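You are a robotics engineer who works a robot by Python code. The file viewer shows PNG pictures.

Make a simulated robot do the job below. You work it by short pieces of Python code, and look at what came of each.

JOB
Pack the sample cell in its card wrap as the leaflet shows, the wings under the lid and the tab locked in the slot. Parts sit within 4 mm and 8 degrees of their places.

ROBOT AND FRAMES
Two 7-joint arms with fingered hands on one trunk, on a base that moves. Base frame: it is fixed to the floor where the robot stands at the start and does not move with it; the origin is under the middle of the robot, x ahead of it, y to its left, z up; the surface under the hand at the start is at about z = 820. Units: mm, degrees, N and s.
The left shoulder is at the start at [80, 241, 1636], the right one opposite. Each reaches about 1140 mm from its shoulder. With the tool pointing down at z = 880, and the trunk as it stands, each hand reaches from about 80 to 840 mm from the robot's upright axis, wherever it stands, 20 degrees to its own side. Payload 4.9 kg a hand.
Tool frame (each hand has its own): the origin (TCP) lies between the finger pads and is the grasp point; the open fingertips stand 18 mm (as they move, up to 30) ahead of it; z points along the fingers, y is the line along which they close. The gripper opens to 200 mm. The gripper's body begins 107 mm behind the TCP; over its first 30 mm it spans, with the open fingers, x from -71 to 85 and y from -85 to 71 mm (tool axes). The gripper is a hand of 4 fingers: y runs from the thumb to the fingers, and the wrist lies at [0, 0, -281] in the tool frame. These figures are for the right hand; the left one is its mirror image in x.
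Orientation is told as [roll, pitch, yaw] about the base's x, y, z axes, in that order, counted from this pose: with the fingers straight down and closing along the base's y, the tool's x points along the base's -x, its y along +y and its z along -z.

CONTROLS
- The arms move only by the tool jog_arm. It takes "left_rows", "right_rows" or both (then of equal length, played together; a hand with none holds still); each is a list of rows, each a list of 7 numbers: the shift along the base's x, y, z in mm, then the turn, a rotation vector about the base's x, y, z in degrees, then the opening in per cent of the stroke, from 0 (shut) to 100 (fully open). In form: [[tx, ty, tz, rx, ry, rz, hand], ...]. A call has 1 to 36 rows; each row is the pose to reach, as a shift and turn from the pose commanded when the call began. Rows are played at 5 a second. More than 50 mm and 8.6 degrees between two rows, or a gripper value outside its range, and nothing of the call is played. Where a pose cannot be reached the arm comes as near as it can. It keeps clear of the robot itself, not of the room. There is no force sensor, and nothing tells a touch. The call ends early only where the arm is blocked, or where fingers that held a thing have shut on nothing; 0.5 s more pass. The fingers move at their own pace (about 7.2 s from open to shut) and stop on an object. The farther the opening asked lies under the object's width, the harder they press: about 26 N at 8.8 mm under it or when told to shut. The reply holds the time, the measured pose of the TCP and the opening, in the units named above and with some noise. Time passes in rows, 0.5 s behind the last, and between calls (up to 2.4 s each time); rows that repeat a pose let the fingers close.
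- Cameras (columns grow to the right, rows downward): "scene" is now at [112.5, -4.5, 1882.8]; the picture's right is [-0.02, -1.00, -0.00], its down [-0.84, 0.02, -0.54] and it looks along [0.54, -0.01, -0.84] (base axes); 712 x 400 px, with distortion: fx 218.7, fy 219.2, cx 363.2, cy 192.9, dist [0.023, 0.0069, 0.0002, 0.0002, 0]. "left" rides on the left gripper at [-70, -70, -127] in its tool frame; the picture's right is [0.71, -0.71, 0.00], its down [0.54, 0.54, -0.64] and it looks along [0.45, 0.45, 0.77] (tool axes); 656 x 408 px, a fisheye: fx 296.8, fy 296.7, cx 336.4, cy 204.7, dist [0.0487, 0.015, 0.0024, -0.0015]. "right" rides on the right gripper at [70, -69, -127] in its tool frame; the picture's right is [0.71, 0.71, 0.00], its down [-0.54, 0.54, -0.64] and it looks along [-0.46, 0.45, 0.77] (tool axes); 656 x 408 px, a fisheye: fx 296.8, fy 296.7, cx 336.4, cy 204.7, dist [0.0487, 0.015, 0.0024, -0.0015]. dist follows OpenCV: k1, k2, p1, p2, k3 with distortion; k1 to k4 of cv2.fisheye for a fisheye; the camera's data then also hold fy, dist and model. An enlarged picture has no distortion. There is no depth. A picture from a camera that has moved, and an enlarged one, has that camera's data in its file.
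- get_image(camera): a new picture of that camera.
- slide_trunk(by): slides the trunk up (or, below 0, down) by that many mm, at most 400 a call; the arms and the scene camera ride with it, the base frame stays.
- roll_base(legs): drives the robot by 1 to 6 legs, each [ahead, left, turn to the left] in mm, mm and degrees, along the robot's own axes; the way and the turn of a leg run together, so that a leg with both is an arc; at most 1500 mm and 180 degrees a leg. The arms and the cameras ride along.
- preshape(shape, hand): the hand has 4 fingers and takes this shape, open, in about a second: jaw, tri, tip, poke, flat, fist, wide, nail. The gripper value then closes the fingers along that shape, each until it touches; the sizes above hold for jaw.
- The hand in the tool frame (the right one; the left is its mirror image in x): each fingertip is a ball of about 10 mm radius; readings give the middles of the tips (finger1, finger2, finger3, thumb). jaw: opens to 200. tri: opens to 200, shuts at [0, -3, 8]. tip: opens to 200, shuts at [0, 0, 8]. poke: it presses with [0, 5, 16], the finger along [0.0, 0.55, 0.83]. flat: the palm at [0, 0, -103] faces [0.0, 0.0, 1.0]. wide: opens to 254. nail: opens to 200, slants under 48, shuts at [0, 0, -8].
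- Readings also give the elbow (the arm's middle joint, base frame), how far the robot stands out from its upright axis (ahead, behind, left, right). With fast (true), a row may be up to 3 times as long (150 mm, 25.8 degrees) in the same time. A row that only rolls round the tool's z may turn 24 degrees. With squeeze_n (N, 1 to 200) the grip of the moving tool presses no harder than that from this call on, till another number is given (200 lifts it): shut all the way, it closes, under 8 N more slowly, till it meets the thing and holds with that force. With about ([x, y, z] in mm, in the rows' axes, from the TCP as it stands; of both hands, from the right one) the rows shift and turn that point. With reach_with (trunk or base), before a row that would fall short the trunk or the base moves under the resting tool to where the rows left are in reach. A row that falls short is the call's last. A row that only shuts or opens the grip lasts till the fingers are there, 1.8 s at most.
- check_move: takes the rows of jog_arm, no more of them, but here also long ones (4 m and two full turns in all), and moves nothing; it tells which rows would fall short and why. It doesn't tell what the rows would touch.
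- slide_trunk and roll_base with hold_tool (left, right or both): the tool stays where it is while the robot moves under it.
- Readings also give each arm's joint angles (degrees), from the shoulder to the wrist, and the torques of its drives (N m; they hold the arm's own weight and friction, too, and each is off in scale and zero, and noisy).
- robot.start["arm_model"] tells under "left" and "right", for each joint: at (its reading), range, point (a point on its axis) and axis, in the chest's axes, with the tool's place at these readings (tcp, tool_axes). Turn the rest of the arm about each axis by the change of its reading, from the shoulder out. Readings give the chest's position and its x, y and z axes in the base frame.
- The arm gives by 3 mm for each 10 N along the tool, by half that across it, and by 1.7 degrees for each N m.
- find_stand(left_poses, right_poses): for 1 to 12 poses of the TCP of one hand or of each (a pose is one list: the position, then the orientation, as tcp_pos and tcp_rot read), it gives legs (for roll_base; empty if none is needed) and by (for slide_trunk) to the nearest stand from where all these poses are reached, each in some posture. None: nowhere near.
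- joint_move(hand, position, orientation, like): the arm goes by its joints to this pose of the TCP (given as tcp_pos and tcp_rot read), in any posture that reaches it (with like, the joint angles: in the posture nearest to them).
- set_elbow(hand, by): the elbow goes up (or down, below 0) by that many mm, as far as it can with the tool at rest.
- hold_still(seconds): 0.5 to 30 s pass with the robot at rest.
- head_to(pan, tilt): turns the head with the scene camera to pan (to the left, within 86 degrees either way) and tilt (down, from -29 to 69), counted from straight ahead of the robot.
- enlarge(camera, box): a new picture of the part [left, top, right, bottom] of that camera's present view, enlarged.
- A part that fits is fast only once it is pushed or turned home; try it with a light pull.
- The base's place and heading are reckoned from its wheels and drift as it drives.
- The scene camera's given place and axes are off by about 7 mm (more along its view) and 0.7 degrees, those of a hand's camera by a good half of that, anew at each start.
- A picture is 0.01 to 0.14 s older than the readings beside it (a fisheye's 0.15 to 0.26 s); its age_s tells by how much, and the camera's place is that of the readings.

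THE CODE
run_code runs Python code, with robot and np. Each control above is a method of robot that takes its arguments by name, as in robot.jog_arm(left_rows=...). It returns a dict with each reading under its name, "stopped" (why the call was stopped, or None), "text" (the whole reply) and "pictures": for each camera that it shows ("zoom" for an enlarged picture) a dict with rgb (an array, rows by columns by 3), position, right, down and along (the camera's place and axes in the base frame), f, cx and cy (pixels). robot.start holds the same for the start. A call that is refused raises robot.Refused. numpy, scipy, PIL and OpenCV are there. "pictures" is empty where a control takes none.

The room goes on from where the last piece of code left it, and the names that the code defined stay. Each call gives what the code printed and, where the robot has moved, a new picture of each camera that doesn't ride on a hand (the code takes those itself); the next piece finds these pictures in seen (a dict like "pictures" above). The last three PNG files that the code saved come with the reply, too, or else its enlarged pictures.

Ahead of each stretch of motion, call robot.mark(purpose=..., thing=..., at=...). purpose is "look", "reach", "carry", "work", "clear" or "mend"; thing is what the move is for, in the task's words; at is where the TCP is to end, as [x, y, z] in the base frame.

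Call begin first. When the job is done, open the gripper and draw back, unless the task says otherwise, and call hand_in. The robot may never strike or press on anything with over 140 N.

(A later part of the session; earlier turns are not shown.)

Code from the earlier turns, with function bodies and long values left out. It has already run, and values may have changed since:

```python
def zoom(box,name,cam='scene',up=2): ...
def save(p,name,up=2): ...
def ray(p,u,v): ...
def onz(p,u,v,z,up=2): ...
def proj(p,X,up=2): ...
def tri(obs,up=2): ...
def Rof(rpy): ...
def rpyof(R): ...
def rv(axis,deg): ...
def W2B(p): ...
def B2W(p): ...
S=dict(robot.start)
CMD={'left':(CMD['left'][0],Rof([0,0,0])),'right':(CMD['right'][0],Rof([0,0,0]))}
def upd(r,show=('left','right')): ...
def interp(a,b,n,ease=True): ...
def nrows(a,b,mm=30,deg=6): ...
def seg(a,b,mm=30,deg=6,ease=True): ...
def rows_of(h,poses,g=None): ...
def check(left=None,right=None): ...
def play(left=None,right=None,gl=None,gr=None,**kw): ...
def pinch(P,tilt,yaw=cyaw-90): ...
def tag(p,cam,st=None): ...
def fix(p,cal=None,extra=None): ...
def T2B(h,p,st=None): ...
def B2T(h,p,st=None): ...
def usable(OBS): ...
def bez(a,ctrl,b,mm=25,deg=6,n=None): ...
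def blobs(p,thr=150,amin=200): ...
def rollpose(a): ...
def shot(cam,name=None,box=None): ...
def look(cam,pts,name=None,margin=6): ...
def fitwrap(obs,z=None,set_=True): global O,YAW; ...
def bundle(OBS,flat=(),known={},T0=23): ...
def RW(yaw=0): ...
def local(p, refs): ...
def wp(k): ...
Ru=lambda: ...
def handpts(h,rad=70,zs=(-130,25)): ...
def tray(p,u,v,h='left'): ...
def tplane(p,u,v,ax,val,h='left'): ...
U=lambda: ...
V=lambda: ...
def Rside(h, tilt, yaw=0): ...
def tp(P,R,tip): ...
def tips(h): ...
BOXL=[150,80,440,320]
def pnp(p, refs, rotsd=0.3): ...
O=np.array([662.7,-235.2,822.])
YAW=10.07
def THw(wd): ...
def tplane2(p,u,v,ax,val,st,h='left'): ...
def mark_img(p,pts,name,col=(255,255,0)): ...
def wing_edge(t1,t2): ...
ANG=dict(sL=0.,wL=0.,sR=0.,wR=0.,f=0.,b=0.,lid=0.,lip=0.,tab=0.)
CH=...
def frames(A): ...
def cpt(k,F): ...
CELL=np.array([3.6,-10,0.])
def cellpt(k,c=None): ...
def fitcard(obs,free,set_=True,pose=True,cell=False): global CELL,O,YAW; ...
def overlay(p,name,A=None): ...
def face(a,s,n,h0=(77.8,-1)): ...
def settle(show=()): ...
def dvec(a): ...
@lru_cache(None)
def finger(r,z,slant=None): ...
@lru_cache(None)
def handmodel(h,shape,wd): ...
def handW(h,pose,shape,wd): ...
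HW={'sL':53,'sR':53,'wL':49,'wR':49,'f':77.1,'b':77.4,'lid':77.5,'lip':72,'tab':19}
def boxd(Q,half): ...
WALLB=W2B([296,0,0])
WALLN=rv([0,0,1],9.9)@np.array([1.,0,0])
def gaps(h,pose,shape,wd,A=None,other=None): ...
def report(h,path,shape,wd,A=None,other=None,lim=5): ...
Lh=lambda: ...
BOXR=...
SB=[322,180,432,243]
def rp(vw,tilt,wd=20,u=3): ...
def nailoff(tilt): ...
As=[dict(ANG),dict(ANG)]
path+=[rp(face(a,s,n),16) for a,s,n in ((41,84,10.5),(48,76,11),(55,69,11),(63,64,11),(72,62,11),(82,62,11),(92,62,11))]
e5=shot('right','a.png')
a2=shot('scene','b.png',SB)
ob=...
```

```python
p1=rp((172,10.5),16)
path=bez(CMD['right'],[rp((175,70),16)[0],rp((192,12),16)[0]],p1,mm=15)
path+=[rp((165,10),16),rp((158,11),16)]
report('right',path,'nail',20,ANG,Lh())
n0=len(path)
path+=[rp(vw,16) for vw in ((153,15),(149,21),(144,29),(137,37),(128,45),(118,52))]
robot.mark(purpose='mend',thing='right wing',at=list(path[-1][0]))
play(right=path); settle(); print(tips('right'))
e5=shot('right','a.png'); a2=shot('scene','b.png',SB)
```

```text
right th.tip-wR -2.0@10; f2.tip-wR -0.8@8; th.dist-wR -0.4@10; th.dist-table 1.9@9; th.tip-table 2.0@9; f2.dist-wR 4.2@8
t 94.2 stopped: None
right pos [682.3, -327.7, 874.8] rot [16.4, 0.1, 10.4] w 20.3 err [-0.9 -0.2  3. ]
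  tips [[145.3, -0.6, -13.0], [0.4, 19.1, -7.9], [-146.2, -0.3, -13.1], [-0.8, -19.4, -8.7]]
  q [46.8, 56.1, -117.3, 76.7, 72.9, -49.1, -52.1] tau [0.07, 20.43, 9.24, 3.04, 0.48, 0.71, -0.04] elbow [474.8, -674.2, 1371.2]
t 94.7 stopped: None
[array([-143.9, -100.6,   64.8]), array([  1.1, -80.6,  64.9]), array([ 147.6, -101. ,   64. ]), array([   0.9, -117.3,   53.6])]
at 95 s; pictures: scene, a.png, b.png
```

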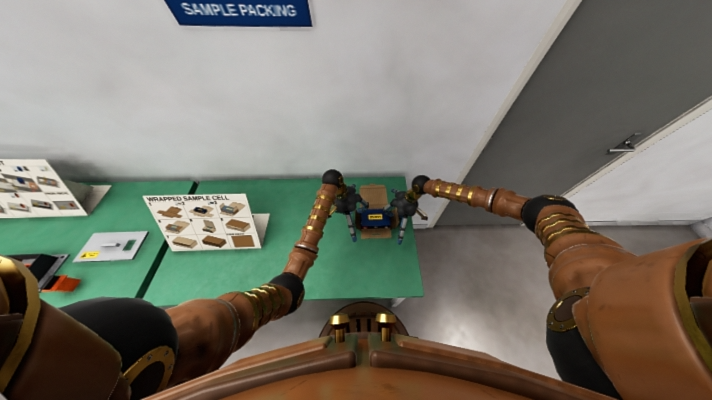

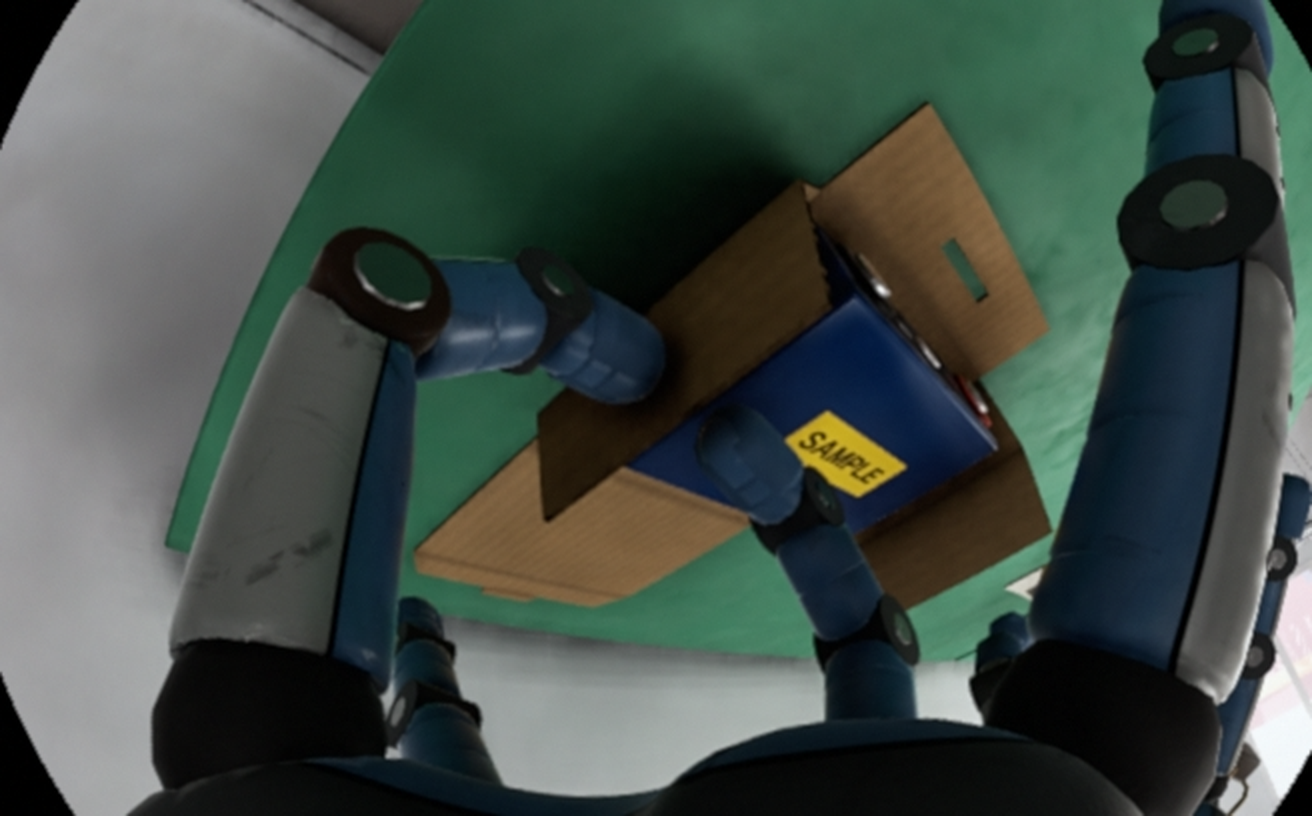

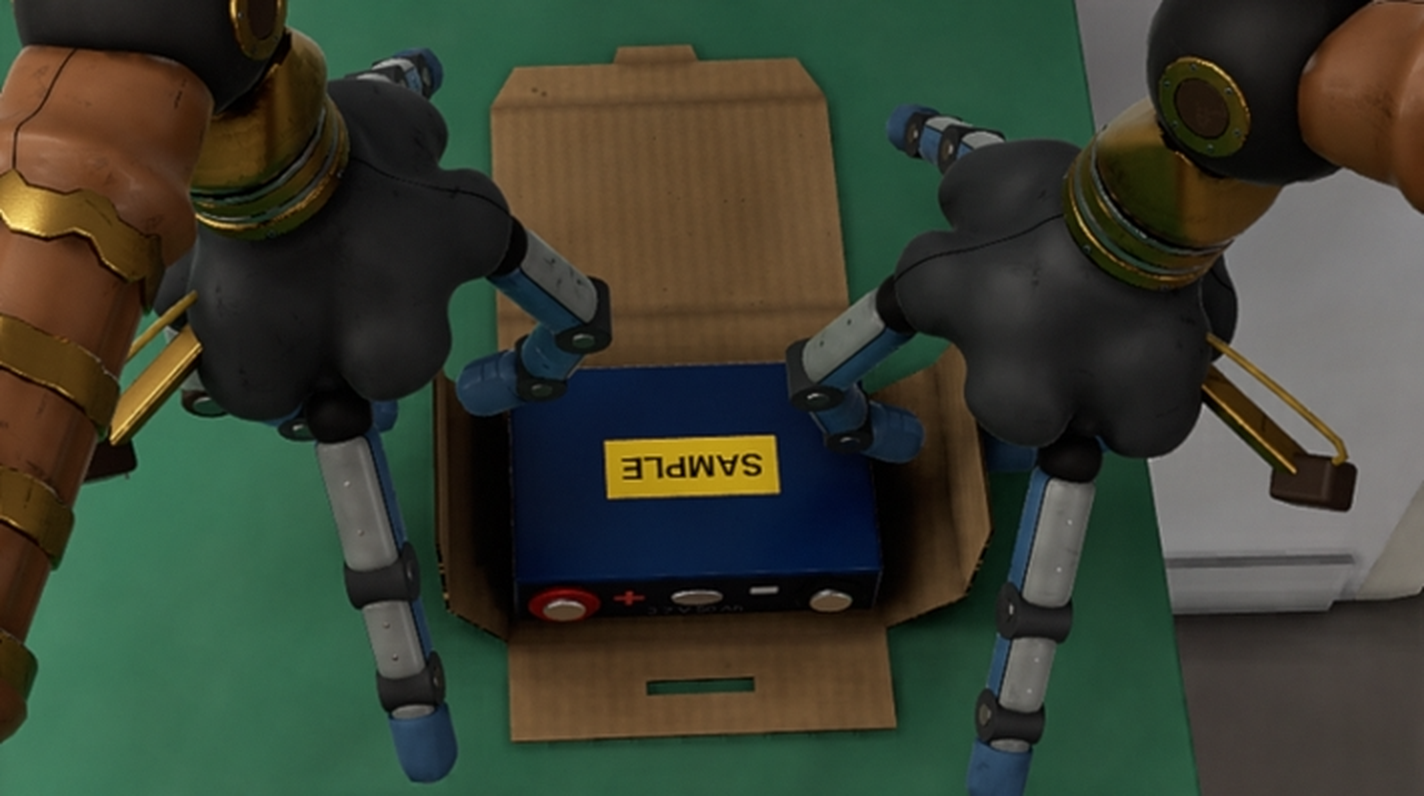

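```python
ob=[('fR',e5,(929,104)),('fL',e5,(1051,328)),('lFR',e5,(828,411)),('lFL',e5,(907,466)),('lBL',e5,(858,498)),('wRf.',e5,(833,309)),('wRb.',e5,(545,521)),('sRf-',e5,(802,181)),('wRf.',a2,(993,528)),('sRf.',a2,(968,593)),('fL',a2,(512,742)),('fR',a2,(897,727))]
ANG.update(sR=50,wR=40); fitcard(ob,['sR','wR'],pose=False)
def wing_thumb(t1,t2,s=24,n=11): return face(t1+t2,s,n,face(t1,41.2,0))
pathR=[rp(wing_thumb(*t),tl) for t,tl in (((56,42),16),((66,43),16),((76,45),15),((86,48),14),((92,54),13),((93,66),12),((93,77),11),((93,85),10))]
pathR+=[rp((52,50.5),10)]
print([B2W(p[0]+p[1]@THw(20)) for p in pathR])
Aend=dict(ANG,sR=92,wR=88)
Rh_=('right',pathR[-1],'nail',20)
for phi in (25,30,35,40):
    Rl=Rside('left',7,phi); d=np.array([np.sin(np.radians(phi)),-np.cos(np.radians(phi)),0])
    ps_=[];As=[]
    for a in (0,20,40,60):
        c=np.array([-53.2-33*np.cos(np.radians(a)),77.1,-1+33*np.sin(np.radians(a))]); ps_.append(tp(c-8.3*d+[0,0,8.4],Rl,THw(12))); As.append(dict(Aend,f=a))
    print(phi,end=' '); report('left',ps_,'nail',12,As,Rh_,lim=8)
```

```text
pose d [-0. -0.  0.] cell [ 3.8 -0.4 -0.2] {'sR': (47.7, 0.6), 'wR': (33.6, 1.2)} cam shifts {('right', 94.7): array([-1.8,  1.5,  0.4]), ('scene', 94.7): array([ 0.2, -0.6,  0.2])} worst sRf. 2.6
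[array([   3. , -108.4,   58.5]), array([  3. , -97.1,  62.9]), array([  3. , -84.8,  65.2]), array([  3. , -71.9,  65. ]), array([  3. , -62.6,  62.7]), array([  3. , -57.2,  59. ]), array([  3. , -53.9,  55.1]), array([  3., -52.,  52.]), array([  3. , -52. ,  50.5])]
25 left th.tip-f -2.7@3; f2.dist-cell -1.4@3; f3.prox-wL -1.3@0; th.tip-table -0.7@0; th.dist-table 0.3@0; f2.tip-f 1.2@0; f2.mid-cell 1.9@2; f2.tip-cell 2.0@3; th.dist-f 2.7@3; f2.tip-table 3.2@0; f3.mid-wL 3.6@1; f2.dist-f 3.7@0; f1.tip-table 5.2@0; f3.tip-table 5.2@0; f2.dist-table 5.7@0; th.mid-table 7.8@0; body-otherhand 17.3@3; f2.prox-otherhand 20.6@3; f2.mid-otherhand 20.9@3
30 left f2.dist-cell -3.3@3; th.tip-f -3.0@3; f2.mid-cell -2.1@0; th.tip-table -0.7@0; f2.tip-cell 0.1@3; th.dist-table 0.3@0; f2.tip-f 1.2@0; th.dist-f 2.2@3; f2.tip-table 3.2@0; f2.dist-f 3.7@0; f1.tip-table 5.2@0; f3.tip-table 5.2@0; f3.prox-wL 5.3@0; f2.dist-table 5.7@0; th.mid-table 7.8@0; f2.prox-otherhand 15.4@3; f2.mid-otherhand 15.5@3; body-otherhand 17.1@3
35 left f2.mid-cell -6.1@0; f2.dist-cell -4.7@3; th.tip-f -3.4@3; f2.tip-cell -1.6@3; th.tip-table -0.7@0; th.dist-table 0.3@0; f2.tip-f 1.2@0; th.dist-f 1.8@3; f2.tip-table 3.2@0; f2.dist-f 3.7@0; f1.tip-table 5.2@0; f3.tip-table 5.2@0; f2.dist-table 5.7@0; th.mid-table 7.8@0; f2.prox-otherhand 10.4@3; f2.mid-otherhand 10.6@3; body-otherhand 17.6@3
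40 left f2.mid-cell -9.1@0; f2.dist-cell -6.4@3; th.tip-f -3.8@3; f2.tip-cell -3.2@3; th.tip-table -0.7@0; th.dist-table 0.3@0; f2.tip-f 1.2@0; th.dist-f 1.2@2; f2.tip-table 3.2@0; f2.dist-f 3.7@0; f1.tip-table 5.2@0; f3.tip-table 5.2@0; f2.dist-table 5.7@0; f2.prox-otherhand 6.0@3; f2.mid-otherhand 6.3@3; th.mid-table 7.8@0; f1.dist-otherhand 12.4@3; f1.mid-otherhand 13.0@3; body-otherhand 18.5@3; f1.tip-otherhand 19.3@3
at 95 s; pictures: none, as the robot has not moved
```

```python
phi=27; Rl=Rside('left',8,phi); dl=np.array([np.sin(np.radians(phi)),-np.cos(np.radians(phi)),0])
def fw(a,out,up=0,r=35.5):
    c=np.array([-53.2-r*np.cos(np.radians(a)),77.1+out,-1+r*np.sin(np.radians(a))]); return tp(c-8.3*dl+[0,0,8.4+up],Rl,THw(12))
tgt=fw(0,9,4)
pathL=bez(CMD['left'],[tp([-90,120,110],Rl,THw(12))[0],fw(0,22,45)[0]],tgt,n=15)
pR=pathR+[pathR[-1]]*6
report('left',pathL,'nail',12,Aend,[('right',p,'nail',20) for p in pR])
robot.mark(purpose='work',thing='right wing',at=list(pathR[-1][0]))
if check(left=pathL,right=pR):
    play(left=pathL,right=pR,gl=6.5); settle(['left','right']); print(tips('left'),tips('right'))
    d1=shot('left','a.png',BOXL); e5=shot('right','c.png'); a2=shot('scene','b.png',SB)
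```

```text
left th.tip-table 3.3@14; th.dist-table 4.2@14; f2.mid-cell 4.6@14
every row is in reach
left fingertips at the last pose, as now bent (base frame): [[450.0, -259.0, 838.0], [578.0, -188.0, 838.0], [679.0, -81.0, 841.0], [551.0, -154.0, 832.0]]
right fingertips at the last pose, as now bent (base frame): [[527.0, -292.0, 882.0], [667.0, -246.0, 880.0], [815.0, -239.0, 881.0], [674.0, -283.0, 873.0]]
t 98.1 stopped: None
left pos [564.9, -171.1, 828.4] rot [7.9, -0.1, -142.5] w 13.0 err [-0.3  0.8  0.8]
  tips [[-142.0, -0.4, -10.1], [0.8, 16.1, -7.1], [144.9, 0.6, -13.0], [0.9, -15.9, -7.6]]
  q [-11.4, 3.3, -15.0, 80.8, 5.5, -77.5, -36.7] tau [2.81, 9.75, 3.78, 12.57, 0.42, 0.11, -0.47] elbow [145.2, -26.5, 1190.3]
right pos [668.9, -262.7, 869.2] rot [10.0, 0.0, 10.4] w 20.5 err [-2.3  0.3  1.2]
  tips [[145.3, -0.6, -13.0], [0.4, 19.1, -7.9], [-146.2, -0.3, -13.1], [-0.1, -20.0, -8.0]]
  q [36.3, 55.7, -116.2, 76.0, 65.1, -52.5, -38.0] tau [0.28, 22.23, 9.63, 2.47, 0.3, 0.2, 0.05] elbow [500.4, -613.8, 1372.1]
t 98.7 stopped: None
left pos [564.8, -171.0, 828.4] rot [7.9, -0.1, -142.5] w 13.0 err [-0.4  0.9  0.8]
  tips [[-139.8, 0.0, -8.5], [0.8, 16.1, -7.1], [144.9, 0.6, -13.0], [0.9, -15.9, -7.6]]
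  q [-11.4, 3.3, -15.0, 80.8, 5.5, -77.5, -36.7] tau [2.32, 10.37, 3.83, 13.29, 0.53, 0.22, -0.52] elbow [145.2, -26.5, 1190.3]
right pos [668.9, -263.0, 869.0] rot [10.0, 0.0, 10.4] w 19.4 err [-2.3 -0.   1. ]
  tips [[145.3, -0.6, -13.0], [0.4, 19.1, -7.9], [-146.2, -0.3, -13.1], [-0.4, -19.9, -6.9]]
  q [36.3, 55.7, -116.2, 75.9, 65.1, -52.5, -38.1] tau [0.52, 21.21, 9.16, 2.6, 0.19, 0.46, 0.04] elbow [501.8, -613.5, 1368.0]
[array([-210. ,   16.8,   15.1]), array([-77.3,  66.2,  15.6]), array([ 43.8, 146. ,  19.1]), array([-91.7,  94.6,  11.7])] [array([-144.6,  -32.8,   59.7]), array([  0.3, -12.8,  58.1]), array([146.9, -33.2,  59.8]), array([  1. , -51.1,  50.3])]
at 99 s; pictures: scene, a.png, c.png, b.png
```

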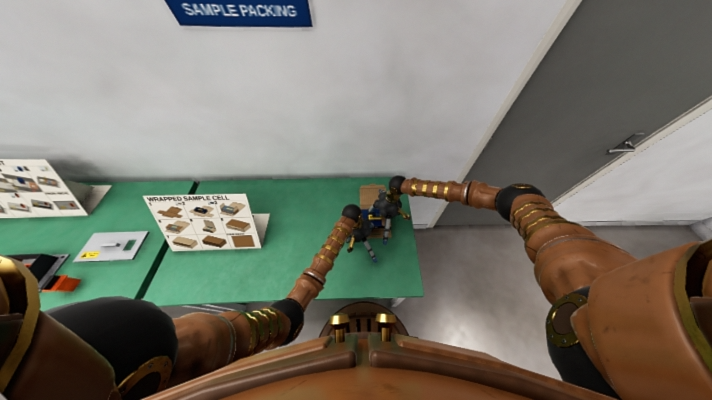

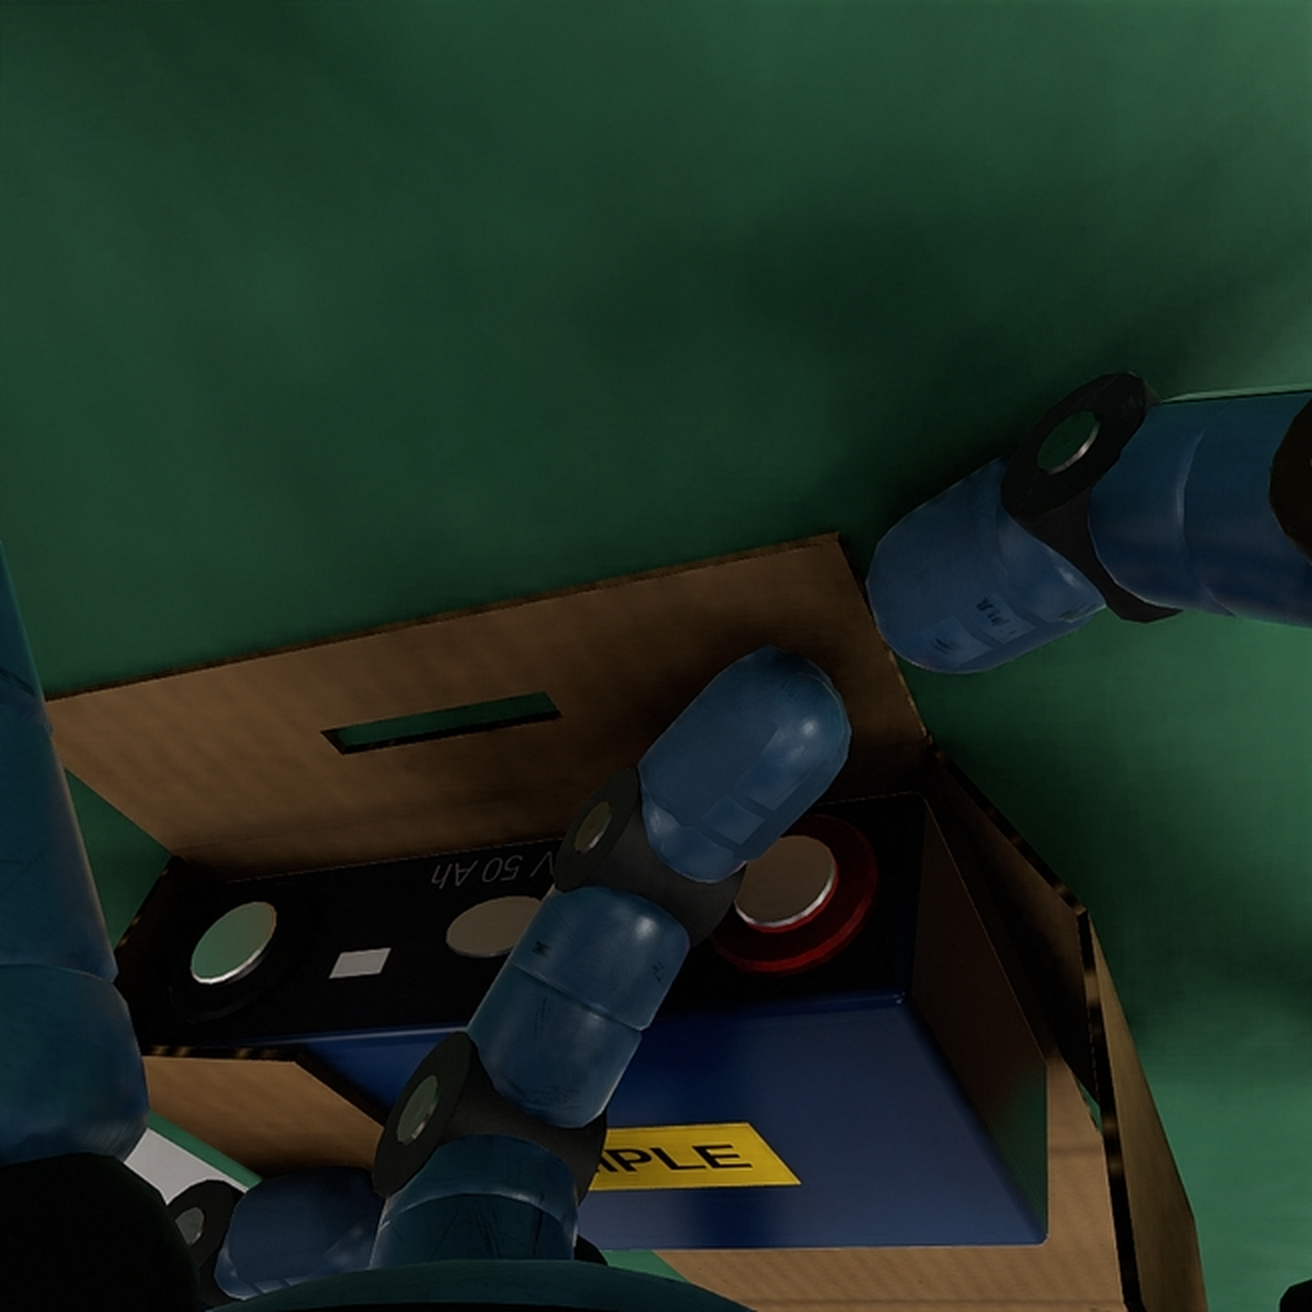

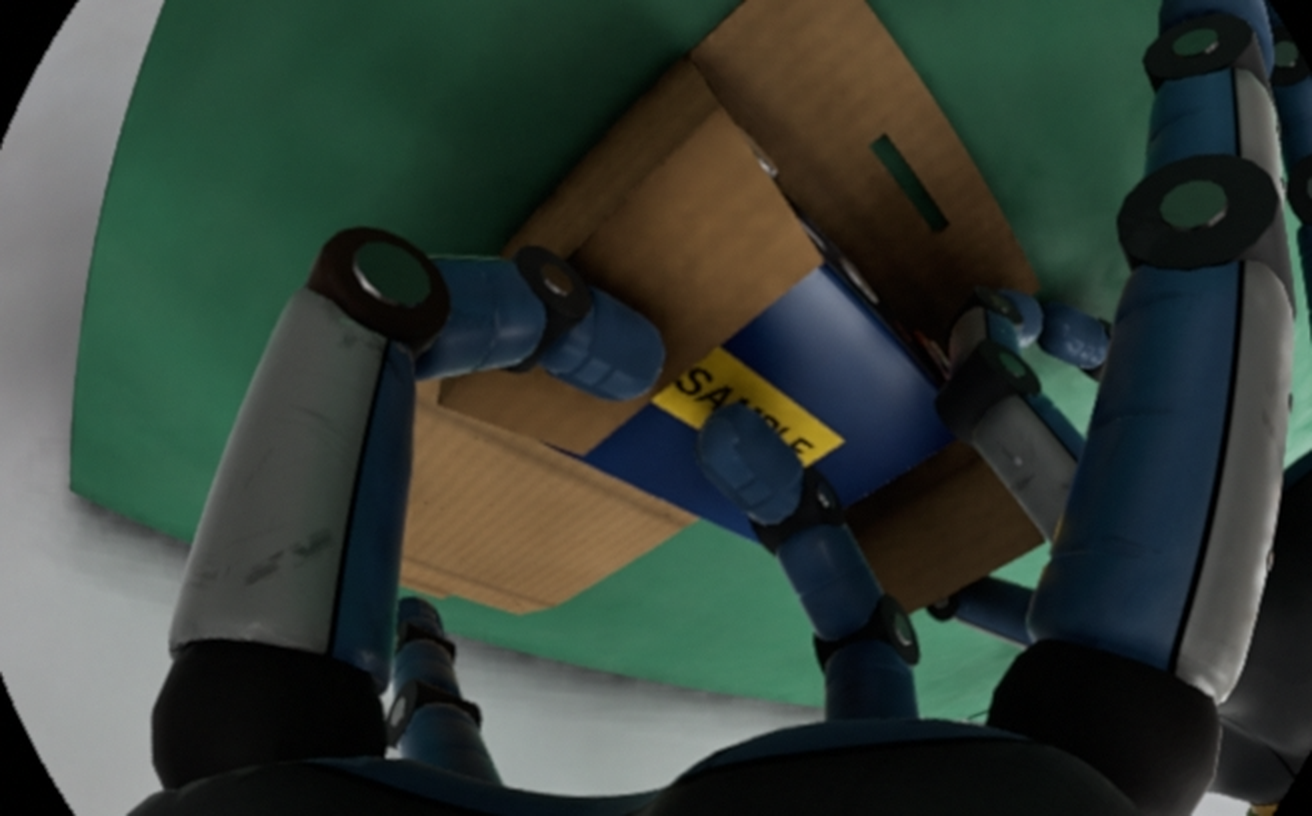

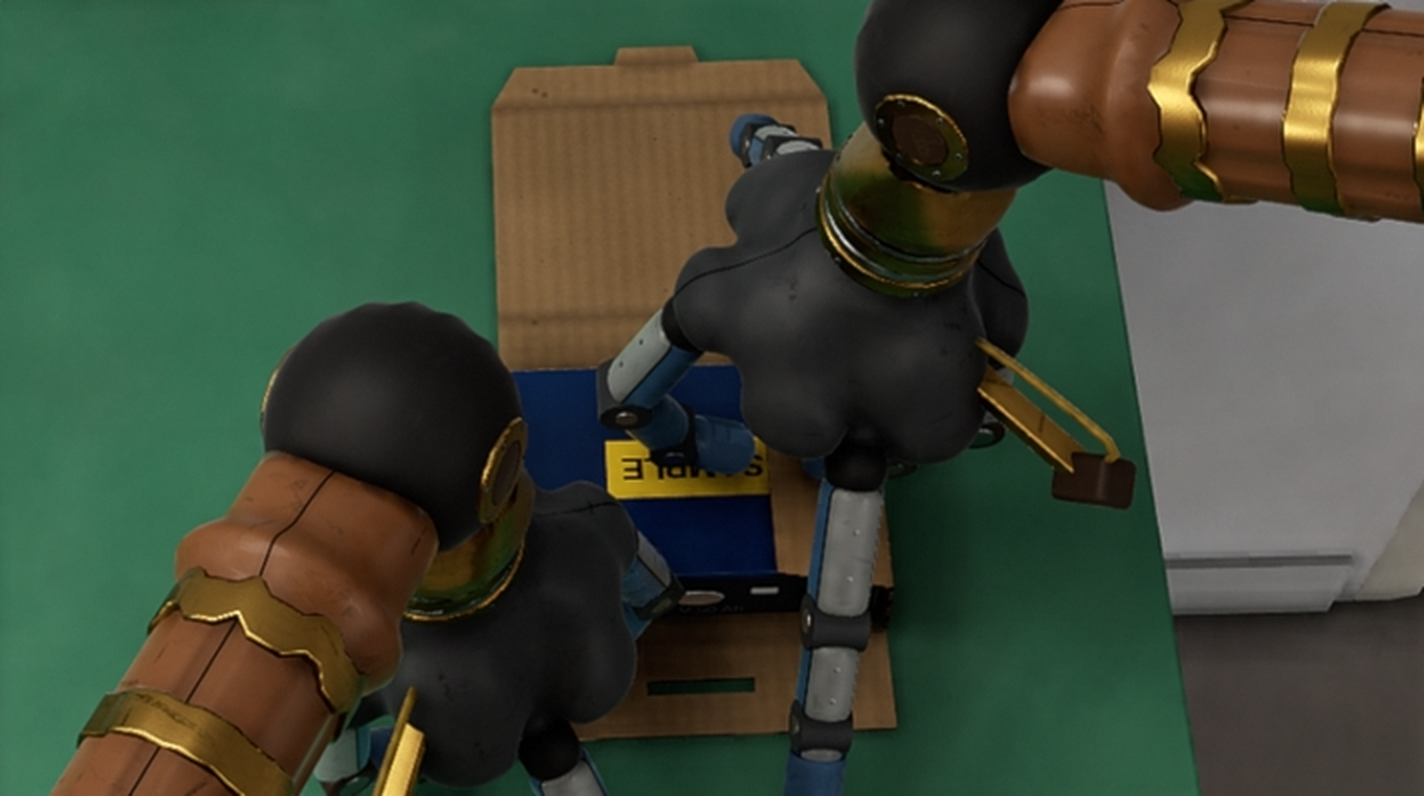

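```python
import inspect
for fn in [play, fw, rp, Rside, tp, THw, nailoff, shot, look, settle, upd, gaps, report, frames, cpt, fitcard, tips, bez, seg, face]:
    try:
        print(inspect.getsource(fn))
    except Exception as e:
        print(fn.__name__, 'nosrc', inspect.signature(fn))
print(ANG, O, YAW, CELL, SB, BOXL, BOXR)
p=shot('scene','s0',SB)
p2=shot('left','l0',BOXL)
```

```text
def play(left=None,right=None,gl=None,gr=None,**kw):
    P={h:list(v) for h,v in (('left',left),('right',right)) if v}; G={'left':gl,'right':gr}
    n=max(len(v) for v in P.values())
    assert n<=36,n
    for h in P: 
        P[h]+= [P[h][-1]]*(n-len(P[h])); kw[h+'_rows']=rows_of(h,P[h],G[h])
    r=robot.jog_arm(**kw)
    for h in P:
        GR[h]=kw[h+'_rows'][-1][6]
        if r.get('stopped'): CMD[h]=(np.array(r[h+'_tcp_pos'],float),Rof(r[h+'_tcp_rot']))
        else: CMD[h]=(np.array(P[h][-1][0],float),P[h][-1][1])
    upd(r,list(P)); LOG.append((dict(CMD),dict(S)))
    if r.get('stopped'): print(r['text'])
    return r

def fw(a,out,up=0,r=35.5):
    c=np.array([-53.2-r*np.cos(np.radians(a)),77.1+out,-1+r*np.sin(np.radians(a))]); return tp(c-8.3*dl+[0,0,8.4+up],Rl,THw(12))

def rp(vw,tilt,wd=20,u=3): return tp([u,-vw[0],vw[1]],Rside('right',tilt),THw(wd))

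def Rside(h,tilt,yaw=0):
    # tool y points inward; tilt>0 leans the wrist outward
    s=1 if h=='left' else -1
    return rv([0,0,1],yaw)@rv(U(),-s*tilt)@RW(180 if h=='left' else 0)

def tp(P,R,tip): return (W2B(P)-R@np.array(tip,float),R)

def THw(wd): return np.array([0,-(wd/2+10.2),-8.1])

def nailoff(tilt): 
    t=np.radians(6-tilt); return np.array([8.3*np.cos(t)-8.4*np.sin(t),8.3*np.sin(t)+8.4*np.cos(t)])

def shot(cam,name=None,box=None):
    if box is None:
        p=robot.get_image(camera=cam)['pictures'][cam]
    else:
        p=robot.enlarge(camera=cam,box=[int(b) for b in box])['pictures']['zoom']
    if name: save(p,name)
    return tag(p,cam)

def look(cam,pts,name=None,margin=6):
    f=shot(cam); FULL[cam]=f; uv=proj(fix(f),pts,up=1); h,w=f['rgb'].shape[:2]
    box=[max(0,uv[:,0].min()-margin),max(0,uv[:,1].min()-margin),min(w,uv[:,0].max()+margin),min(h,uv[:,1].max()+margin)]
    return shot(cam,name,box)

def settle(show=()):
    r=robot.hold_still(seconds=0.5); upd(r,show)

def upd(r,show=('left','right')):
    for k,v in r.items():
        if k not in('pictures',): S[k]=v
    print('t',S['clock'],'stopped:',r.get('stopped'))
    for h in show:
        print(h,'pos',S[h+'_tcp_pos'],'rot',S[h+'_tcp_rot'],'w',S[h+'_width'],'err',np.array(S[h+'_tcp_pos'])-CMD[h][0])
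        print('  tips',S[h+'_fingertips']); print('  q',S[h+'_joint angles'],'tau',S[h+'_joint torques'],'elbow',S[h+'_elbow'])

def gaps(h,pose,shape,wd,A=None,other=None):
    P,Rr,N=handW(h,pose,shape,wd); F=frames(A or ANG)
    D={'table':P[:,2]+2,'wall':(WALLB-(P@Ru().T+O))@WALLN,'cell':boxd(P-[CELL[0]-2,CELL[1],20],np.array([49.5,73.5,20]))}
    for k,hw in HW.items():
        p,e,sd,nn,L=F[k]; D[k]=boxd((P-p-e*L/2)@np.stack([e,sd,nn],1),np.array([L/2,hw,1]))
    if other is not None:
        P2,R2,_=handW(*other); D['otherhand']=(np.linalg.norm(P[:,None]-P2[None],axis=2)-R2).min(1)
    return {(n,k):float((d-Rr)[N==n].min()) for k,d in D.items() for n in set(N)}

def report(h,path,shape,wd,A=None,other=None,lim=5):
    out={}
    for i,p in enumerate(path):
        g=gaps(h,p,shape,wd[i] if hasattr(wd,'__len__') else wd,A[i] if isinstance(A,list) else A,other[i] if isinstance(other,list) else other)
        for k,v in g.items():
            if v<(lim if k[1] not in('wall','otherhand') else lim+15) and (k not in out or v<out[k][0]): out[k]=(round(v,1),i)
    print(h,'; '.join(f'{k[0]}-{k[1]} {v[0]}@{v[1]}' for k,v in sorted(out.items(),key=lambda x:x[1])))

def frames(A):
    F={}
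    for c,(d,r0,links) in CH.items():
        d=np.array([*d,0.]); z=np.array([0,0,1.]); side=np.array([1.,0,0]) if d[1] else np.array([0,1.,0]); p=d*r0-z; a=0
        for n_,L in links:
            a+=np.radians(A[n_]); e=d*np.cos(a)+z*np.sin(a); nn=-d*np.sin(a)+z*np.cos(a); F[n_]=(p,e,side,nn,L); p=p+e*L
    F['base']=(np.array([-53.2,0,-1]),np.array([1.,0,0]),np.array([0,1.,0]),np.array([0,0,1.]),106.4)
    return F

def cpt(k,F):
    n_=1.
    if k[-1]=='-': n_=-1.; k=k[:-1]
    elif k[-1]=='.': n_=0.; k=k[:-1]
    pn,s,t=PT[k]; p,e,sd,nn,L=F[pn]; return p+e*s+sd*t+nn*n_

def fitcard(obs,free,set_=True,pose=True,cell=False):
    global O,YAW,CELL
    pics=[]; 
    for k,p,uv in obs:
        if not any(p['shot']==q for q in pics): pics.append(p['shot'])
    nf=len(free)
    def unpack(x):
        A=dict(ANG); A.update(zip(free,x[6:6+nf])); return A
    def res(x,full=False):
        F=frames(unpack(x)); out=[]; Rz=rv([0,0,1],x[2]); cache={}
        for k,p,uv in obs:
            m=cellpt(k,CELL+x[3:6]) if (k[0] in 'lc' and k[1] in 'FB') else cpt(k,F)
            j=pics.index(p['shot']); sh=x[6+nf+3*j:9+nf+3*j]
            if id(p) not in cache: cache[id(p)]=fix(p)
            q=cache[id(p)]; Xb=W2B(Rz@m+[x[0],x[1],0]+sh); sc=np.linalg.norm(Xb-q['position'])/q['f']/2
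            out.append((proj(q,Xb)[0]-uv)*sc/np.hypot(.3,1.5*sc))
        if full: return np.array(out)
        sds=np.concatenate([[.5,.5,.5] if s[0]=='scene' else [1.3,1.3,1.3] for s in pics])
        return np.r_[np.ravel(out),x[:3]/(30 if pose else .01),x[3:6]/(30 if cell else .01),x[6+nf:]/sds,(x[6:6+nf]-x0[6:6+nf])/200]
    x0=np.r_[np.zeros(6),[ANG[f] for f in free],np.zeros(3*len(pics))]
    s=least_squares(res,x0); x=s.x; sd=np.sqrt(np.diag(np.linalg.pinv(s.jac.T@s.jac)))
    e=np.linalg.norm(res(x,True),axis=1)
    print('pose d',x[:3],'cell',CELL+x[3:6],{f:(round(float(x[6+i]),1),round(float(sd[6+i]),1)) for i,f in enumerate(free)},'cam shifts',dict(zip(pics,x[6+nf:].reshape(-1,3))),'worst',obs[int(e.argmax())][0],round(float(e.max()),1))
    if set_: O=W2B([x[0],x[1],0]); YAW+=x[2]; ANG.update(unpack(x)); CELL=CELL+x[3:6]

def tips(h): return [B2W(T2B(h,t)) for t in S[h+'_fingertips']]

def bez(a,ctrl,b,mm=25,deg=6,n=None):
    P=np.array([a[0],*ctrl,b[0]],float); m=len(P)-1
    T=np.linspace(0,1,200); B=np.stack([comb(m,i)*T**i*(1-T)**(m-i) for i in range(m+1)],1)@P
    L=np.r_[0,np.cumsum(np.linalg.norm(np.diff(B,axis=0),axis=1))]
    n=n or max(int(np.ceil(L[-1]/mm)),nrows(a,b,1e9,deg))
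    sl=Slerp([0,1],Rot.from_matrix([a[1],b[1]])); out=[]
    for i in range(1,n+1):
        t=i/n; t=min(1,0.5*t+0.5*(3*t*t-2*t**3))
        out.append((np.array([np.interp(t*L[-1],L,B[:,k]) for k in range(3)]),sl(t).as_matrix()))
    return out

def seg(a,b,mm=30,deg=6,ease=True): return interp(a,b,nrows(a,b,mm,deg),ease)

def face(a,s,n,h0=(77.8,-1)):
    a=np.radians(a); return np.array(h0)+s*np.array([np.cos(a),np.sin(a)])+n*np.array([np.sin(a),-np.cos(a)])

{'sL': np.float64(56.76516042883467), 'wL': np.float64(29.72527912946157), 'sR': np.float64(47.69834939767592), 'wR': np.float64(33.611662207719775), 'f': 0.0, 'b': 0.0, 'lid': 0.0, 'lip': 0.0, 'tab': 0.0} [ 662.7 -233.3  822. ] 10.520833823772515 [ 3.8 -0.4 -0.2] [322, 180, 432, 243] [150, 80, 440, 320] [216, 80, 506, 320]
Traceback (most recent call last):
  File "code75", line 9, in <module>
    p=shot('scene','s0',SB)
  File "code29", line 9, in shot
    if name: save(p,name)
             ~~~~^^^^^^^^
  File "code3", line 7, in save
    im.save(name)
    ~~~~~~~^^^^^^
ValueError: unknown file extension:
at 99 s; pictures: 254_zoom.png
```

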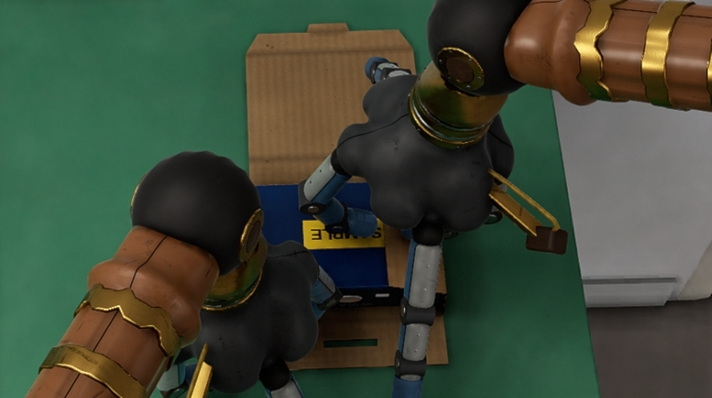

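```python
p=shot('scene','s0.png')
p2=shot('left','l0.png',BOXL)
p3=shot('right','r0.png',BOXR)
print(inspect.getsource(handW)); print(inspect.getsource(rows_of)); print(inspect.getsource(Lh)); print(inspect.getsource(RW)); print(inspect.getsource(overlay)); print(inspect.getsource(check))
print(CH, HW, dl, Rl, WALLB, WALLN, B2W(WALLB))
print(tips('left'),tips('right'))
print({k:v for k,v in S.items() if k!='text'})
```

```text
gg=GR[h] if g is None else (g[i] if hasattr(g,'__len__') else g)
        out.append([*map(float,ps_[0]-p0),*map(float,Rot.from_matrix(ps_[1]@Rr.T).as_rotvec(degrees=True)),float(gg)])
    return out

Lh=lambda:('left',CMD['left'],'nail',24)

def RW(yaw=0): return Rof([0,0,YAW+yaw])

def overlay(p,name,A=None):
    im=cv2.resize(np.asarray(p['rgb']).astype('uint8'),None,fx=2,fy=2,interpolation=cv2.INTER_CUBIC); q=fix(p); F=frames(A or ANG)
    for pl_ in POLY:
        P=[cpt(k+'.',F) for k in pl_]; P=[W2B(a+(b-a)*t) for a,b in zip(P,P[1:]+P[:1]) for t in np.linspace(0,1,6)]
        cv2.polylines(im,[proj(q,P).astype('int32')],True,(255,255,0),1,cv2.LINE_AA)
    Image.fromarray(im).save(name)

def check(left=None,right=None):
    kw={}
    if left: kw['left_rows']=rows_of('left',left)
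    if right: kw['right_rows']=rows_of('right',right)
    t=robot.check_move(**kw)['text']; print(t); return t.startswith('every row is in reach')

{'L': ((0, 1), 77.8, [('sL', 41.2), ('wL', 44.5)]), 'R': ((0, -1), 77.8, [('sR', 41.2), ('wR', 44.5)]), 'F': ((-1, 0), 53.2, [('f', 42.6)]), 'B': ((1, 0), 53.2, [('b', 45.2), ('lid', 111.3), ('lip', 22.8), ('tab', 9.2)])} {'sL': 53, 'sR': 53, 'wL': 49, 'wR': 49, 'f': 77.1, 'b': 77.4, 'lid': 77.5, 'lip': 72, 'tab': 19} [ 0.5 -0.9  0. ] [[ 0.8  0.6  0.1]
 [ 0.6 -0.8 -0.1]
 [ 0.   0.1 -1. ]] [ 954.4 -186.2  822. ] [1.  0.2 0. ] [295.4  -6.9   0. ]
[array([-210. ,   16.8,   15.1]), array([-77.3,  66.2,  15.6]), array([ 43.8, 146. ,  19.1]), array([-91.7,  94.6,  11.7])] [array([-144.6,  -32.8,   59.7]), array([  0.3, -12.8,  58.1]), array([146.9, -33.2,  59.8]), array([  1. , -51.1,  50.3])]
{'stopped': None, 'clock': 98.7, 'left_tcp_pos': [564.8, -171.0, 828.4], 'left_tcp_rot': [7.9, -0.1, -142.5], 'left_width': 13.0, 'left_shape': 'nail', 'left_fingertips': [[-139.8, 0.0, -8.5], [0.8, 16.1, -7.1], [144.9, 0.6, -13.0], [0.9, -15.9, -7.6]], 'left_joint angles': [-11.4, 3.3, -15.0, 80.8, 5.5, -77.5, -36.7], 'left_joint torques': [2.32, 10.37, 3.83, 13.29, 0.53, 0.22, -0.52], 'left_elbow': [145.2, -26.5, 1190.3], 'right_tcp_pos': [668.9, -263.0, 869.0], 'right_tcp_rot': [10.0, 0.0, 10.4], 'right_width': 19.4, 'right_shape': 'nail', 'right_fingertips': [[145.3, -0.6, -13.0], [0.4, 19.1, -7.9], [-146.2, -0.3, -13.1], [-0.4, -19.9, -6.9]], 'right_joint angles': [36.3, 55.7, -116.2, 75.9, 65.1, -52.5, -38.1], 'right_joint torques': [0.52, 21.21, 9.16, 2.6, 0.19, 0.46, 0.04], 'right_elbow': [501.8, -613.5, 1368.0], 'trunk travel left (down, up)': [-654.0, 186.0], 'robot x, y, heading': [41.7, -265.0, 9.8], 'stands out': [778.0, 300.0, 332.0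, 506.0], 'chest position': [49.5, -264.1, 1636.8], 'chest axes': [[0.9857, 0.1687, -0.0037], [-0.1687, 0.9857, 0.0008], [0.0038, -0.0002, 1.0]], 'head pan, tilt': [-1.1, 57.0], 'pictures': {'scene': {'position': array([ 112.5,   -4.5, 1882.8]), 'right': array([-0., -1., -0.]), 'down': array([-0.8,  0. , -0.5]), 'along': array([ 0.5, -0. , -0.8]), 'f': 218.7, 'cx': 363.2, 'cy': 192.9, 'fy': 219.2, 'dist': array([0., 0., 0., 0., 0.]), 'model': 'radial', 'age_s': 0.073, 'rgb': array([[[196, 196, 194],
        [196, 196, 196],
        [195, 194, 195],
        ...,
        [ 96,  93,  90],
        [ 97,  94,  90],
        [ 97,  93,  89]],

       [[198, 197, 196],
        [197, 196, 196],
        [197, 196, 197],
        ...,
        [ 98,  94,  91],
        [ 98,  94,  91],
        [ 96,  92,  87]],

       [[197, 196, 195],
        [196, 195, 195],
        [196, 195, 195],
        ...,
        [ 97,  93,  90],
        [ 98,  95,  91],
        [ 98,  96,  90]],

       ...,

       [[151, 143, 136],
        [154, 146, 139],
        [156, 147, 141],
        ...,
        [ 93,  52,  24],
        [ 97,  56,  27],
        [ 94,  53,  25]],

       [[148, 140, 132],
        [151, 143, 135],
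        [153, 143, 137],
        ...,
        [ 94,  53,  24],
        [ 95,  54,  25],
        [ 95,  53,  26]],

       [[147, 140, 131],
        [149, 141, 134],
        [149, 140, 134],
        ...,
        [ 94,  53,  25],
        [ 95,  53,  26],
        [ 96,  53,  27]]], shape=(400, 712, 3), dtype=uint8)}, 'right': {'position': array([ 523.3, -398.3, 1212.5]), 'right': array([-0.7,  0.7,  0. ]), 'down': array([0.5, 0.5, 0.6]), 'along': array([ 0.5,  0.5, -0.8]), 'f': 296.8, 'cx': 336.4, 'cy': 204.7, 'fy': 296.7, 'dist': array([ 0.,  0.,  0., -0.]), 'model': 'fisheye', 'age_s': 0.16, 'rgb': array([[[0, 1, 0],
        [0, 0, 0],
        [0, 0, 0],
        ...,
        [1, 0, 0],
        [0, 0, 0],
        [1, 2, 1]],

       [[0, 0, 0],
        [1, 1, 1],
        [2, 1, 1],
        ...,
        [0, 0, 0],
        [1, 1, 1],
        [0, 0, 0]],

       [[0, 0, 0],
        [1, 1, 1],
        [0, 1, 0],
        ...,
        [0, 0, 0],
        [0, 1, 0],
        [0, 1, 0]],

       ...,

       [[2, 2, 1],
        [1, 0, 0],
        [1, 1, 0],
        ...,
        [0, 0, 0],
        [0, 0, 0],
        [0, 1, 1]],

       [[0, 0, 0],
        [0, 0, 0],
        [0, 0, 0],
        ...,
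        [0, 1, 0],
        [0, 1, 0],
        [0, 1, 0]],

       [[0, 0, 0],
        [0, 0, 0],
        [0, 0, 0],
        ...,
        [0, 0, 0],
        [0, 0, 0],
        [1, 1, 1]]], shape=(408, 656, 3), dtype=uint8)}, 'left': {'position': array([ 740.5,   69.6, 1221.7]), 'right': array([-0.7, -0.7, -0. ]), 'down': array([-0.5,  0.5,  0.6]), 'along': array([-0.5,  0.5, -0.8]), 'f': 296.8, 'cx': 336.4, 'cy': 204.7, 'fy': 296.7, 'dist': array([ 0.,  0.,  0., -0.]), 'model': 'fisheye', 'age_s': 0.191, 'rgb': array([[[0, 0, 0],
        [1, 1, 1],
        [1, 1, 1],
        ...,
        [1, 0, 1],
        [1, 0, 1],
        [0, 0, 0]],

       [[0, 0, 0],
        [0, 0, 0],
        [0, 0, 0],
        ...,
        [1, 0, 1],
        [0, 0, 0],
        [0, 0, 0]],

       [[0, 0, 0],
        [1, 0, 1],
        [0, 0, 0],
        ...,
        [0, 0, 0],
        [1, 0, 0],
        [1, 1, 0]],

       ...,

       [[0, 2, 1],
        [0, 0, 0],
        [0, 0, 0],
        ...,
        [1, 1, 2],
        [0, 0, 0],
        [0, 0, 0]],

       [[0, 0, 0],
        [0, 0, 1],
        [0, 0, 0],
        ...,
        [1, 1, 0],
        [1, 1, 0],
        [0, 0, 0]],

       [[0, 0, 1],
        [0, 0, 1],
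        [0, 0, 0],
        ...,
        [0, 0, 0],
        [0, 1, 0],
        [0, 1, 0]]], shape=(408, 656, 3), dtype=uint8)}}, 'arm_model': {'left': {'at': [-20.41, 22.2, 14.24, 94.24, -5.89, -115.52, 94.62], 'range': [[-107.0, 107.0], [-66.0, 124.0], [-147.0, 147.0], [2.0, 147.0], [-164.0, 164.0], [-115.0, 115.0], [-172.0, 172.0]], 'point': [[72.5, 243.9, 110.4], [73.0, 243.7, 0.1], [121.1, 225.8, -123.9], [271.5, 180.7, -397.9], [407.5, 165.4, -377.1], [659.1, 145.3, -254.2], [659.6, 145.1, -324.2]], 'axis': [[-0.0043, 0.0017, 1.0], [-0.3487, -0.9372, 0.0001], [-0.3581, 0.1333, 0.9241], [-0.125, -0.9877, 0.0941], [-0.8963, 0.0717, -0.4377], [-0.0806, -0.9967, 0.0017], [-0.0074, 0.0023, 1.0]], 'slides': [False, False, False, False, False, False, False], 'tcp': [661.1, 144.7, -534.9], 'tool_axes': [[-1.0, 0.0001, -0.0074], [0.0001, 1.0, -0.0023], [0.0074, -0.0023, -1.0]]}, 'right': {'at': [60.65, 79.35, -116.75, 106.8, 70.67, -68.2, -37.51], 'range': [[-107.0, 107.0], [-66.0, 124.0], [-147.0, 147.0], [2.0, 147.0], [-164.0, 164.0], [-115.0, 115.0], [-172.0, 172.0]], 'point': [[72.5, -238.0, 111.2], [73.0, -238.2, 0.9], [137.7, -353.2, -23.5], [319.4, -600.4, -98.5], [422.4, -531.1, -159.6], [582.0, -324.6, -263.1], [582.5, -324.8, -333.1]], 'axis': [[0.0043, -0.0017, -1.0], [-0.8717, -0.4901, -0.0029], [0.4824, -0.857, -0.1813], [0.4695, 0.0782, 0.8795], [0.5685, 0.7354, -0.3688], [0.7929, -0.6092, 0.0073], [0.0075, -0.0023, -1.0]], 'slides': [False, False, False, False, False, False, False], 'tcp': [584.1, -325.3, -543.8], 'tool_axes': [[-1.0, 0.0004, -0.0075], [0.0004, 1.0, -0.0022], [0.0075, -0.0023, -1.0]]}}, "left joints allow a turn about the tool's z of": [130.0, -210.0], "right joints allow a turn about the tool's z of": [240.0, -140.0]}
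at 99 s; pictures: s0.png, l0.png, r0.png
```

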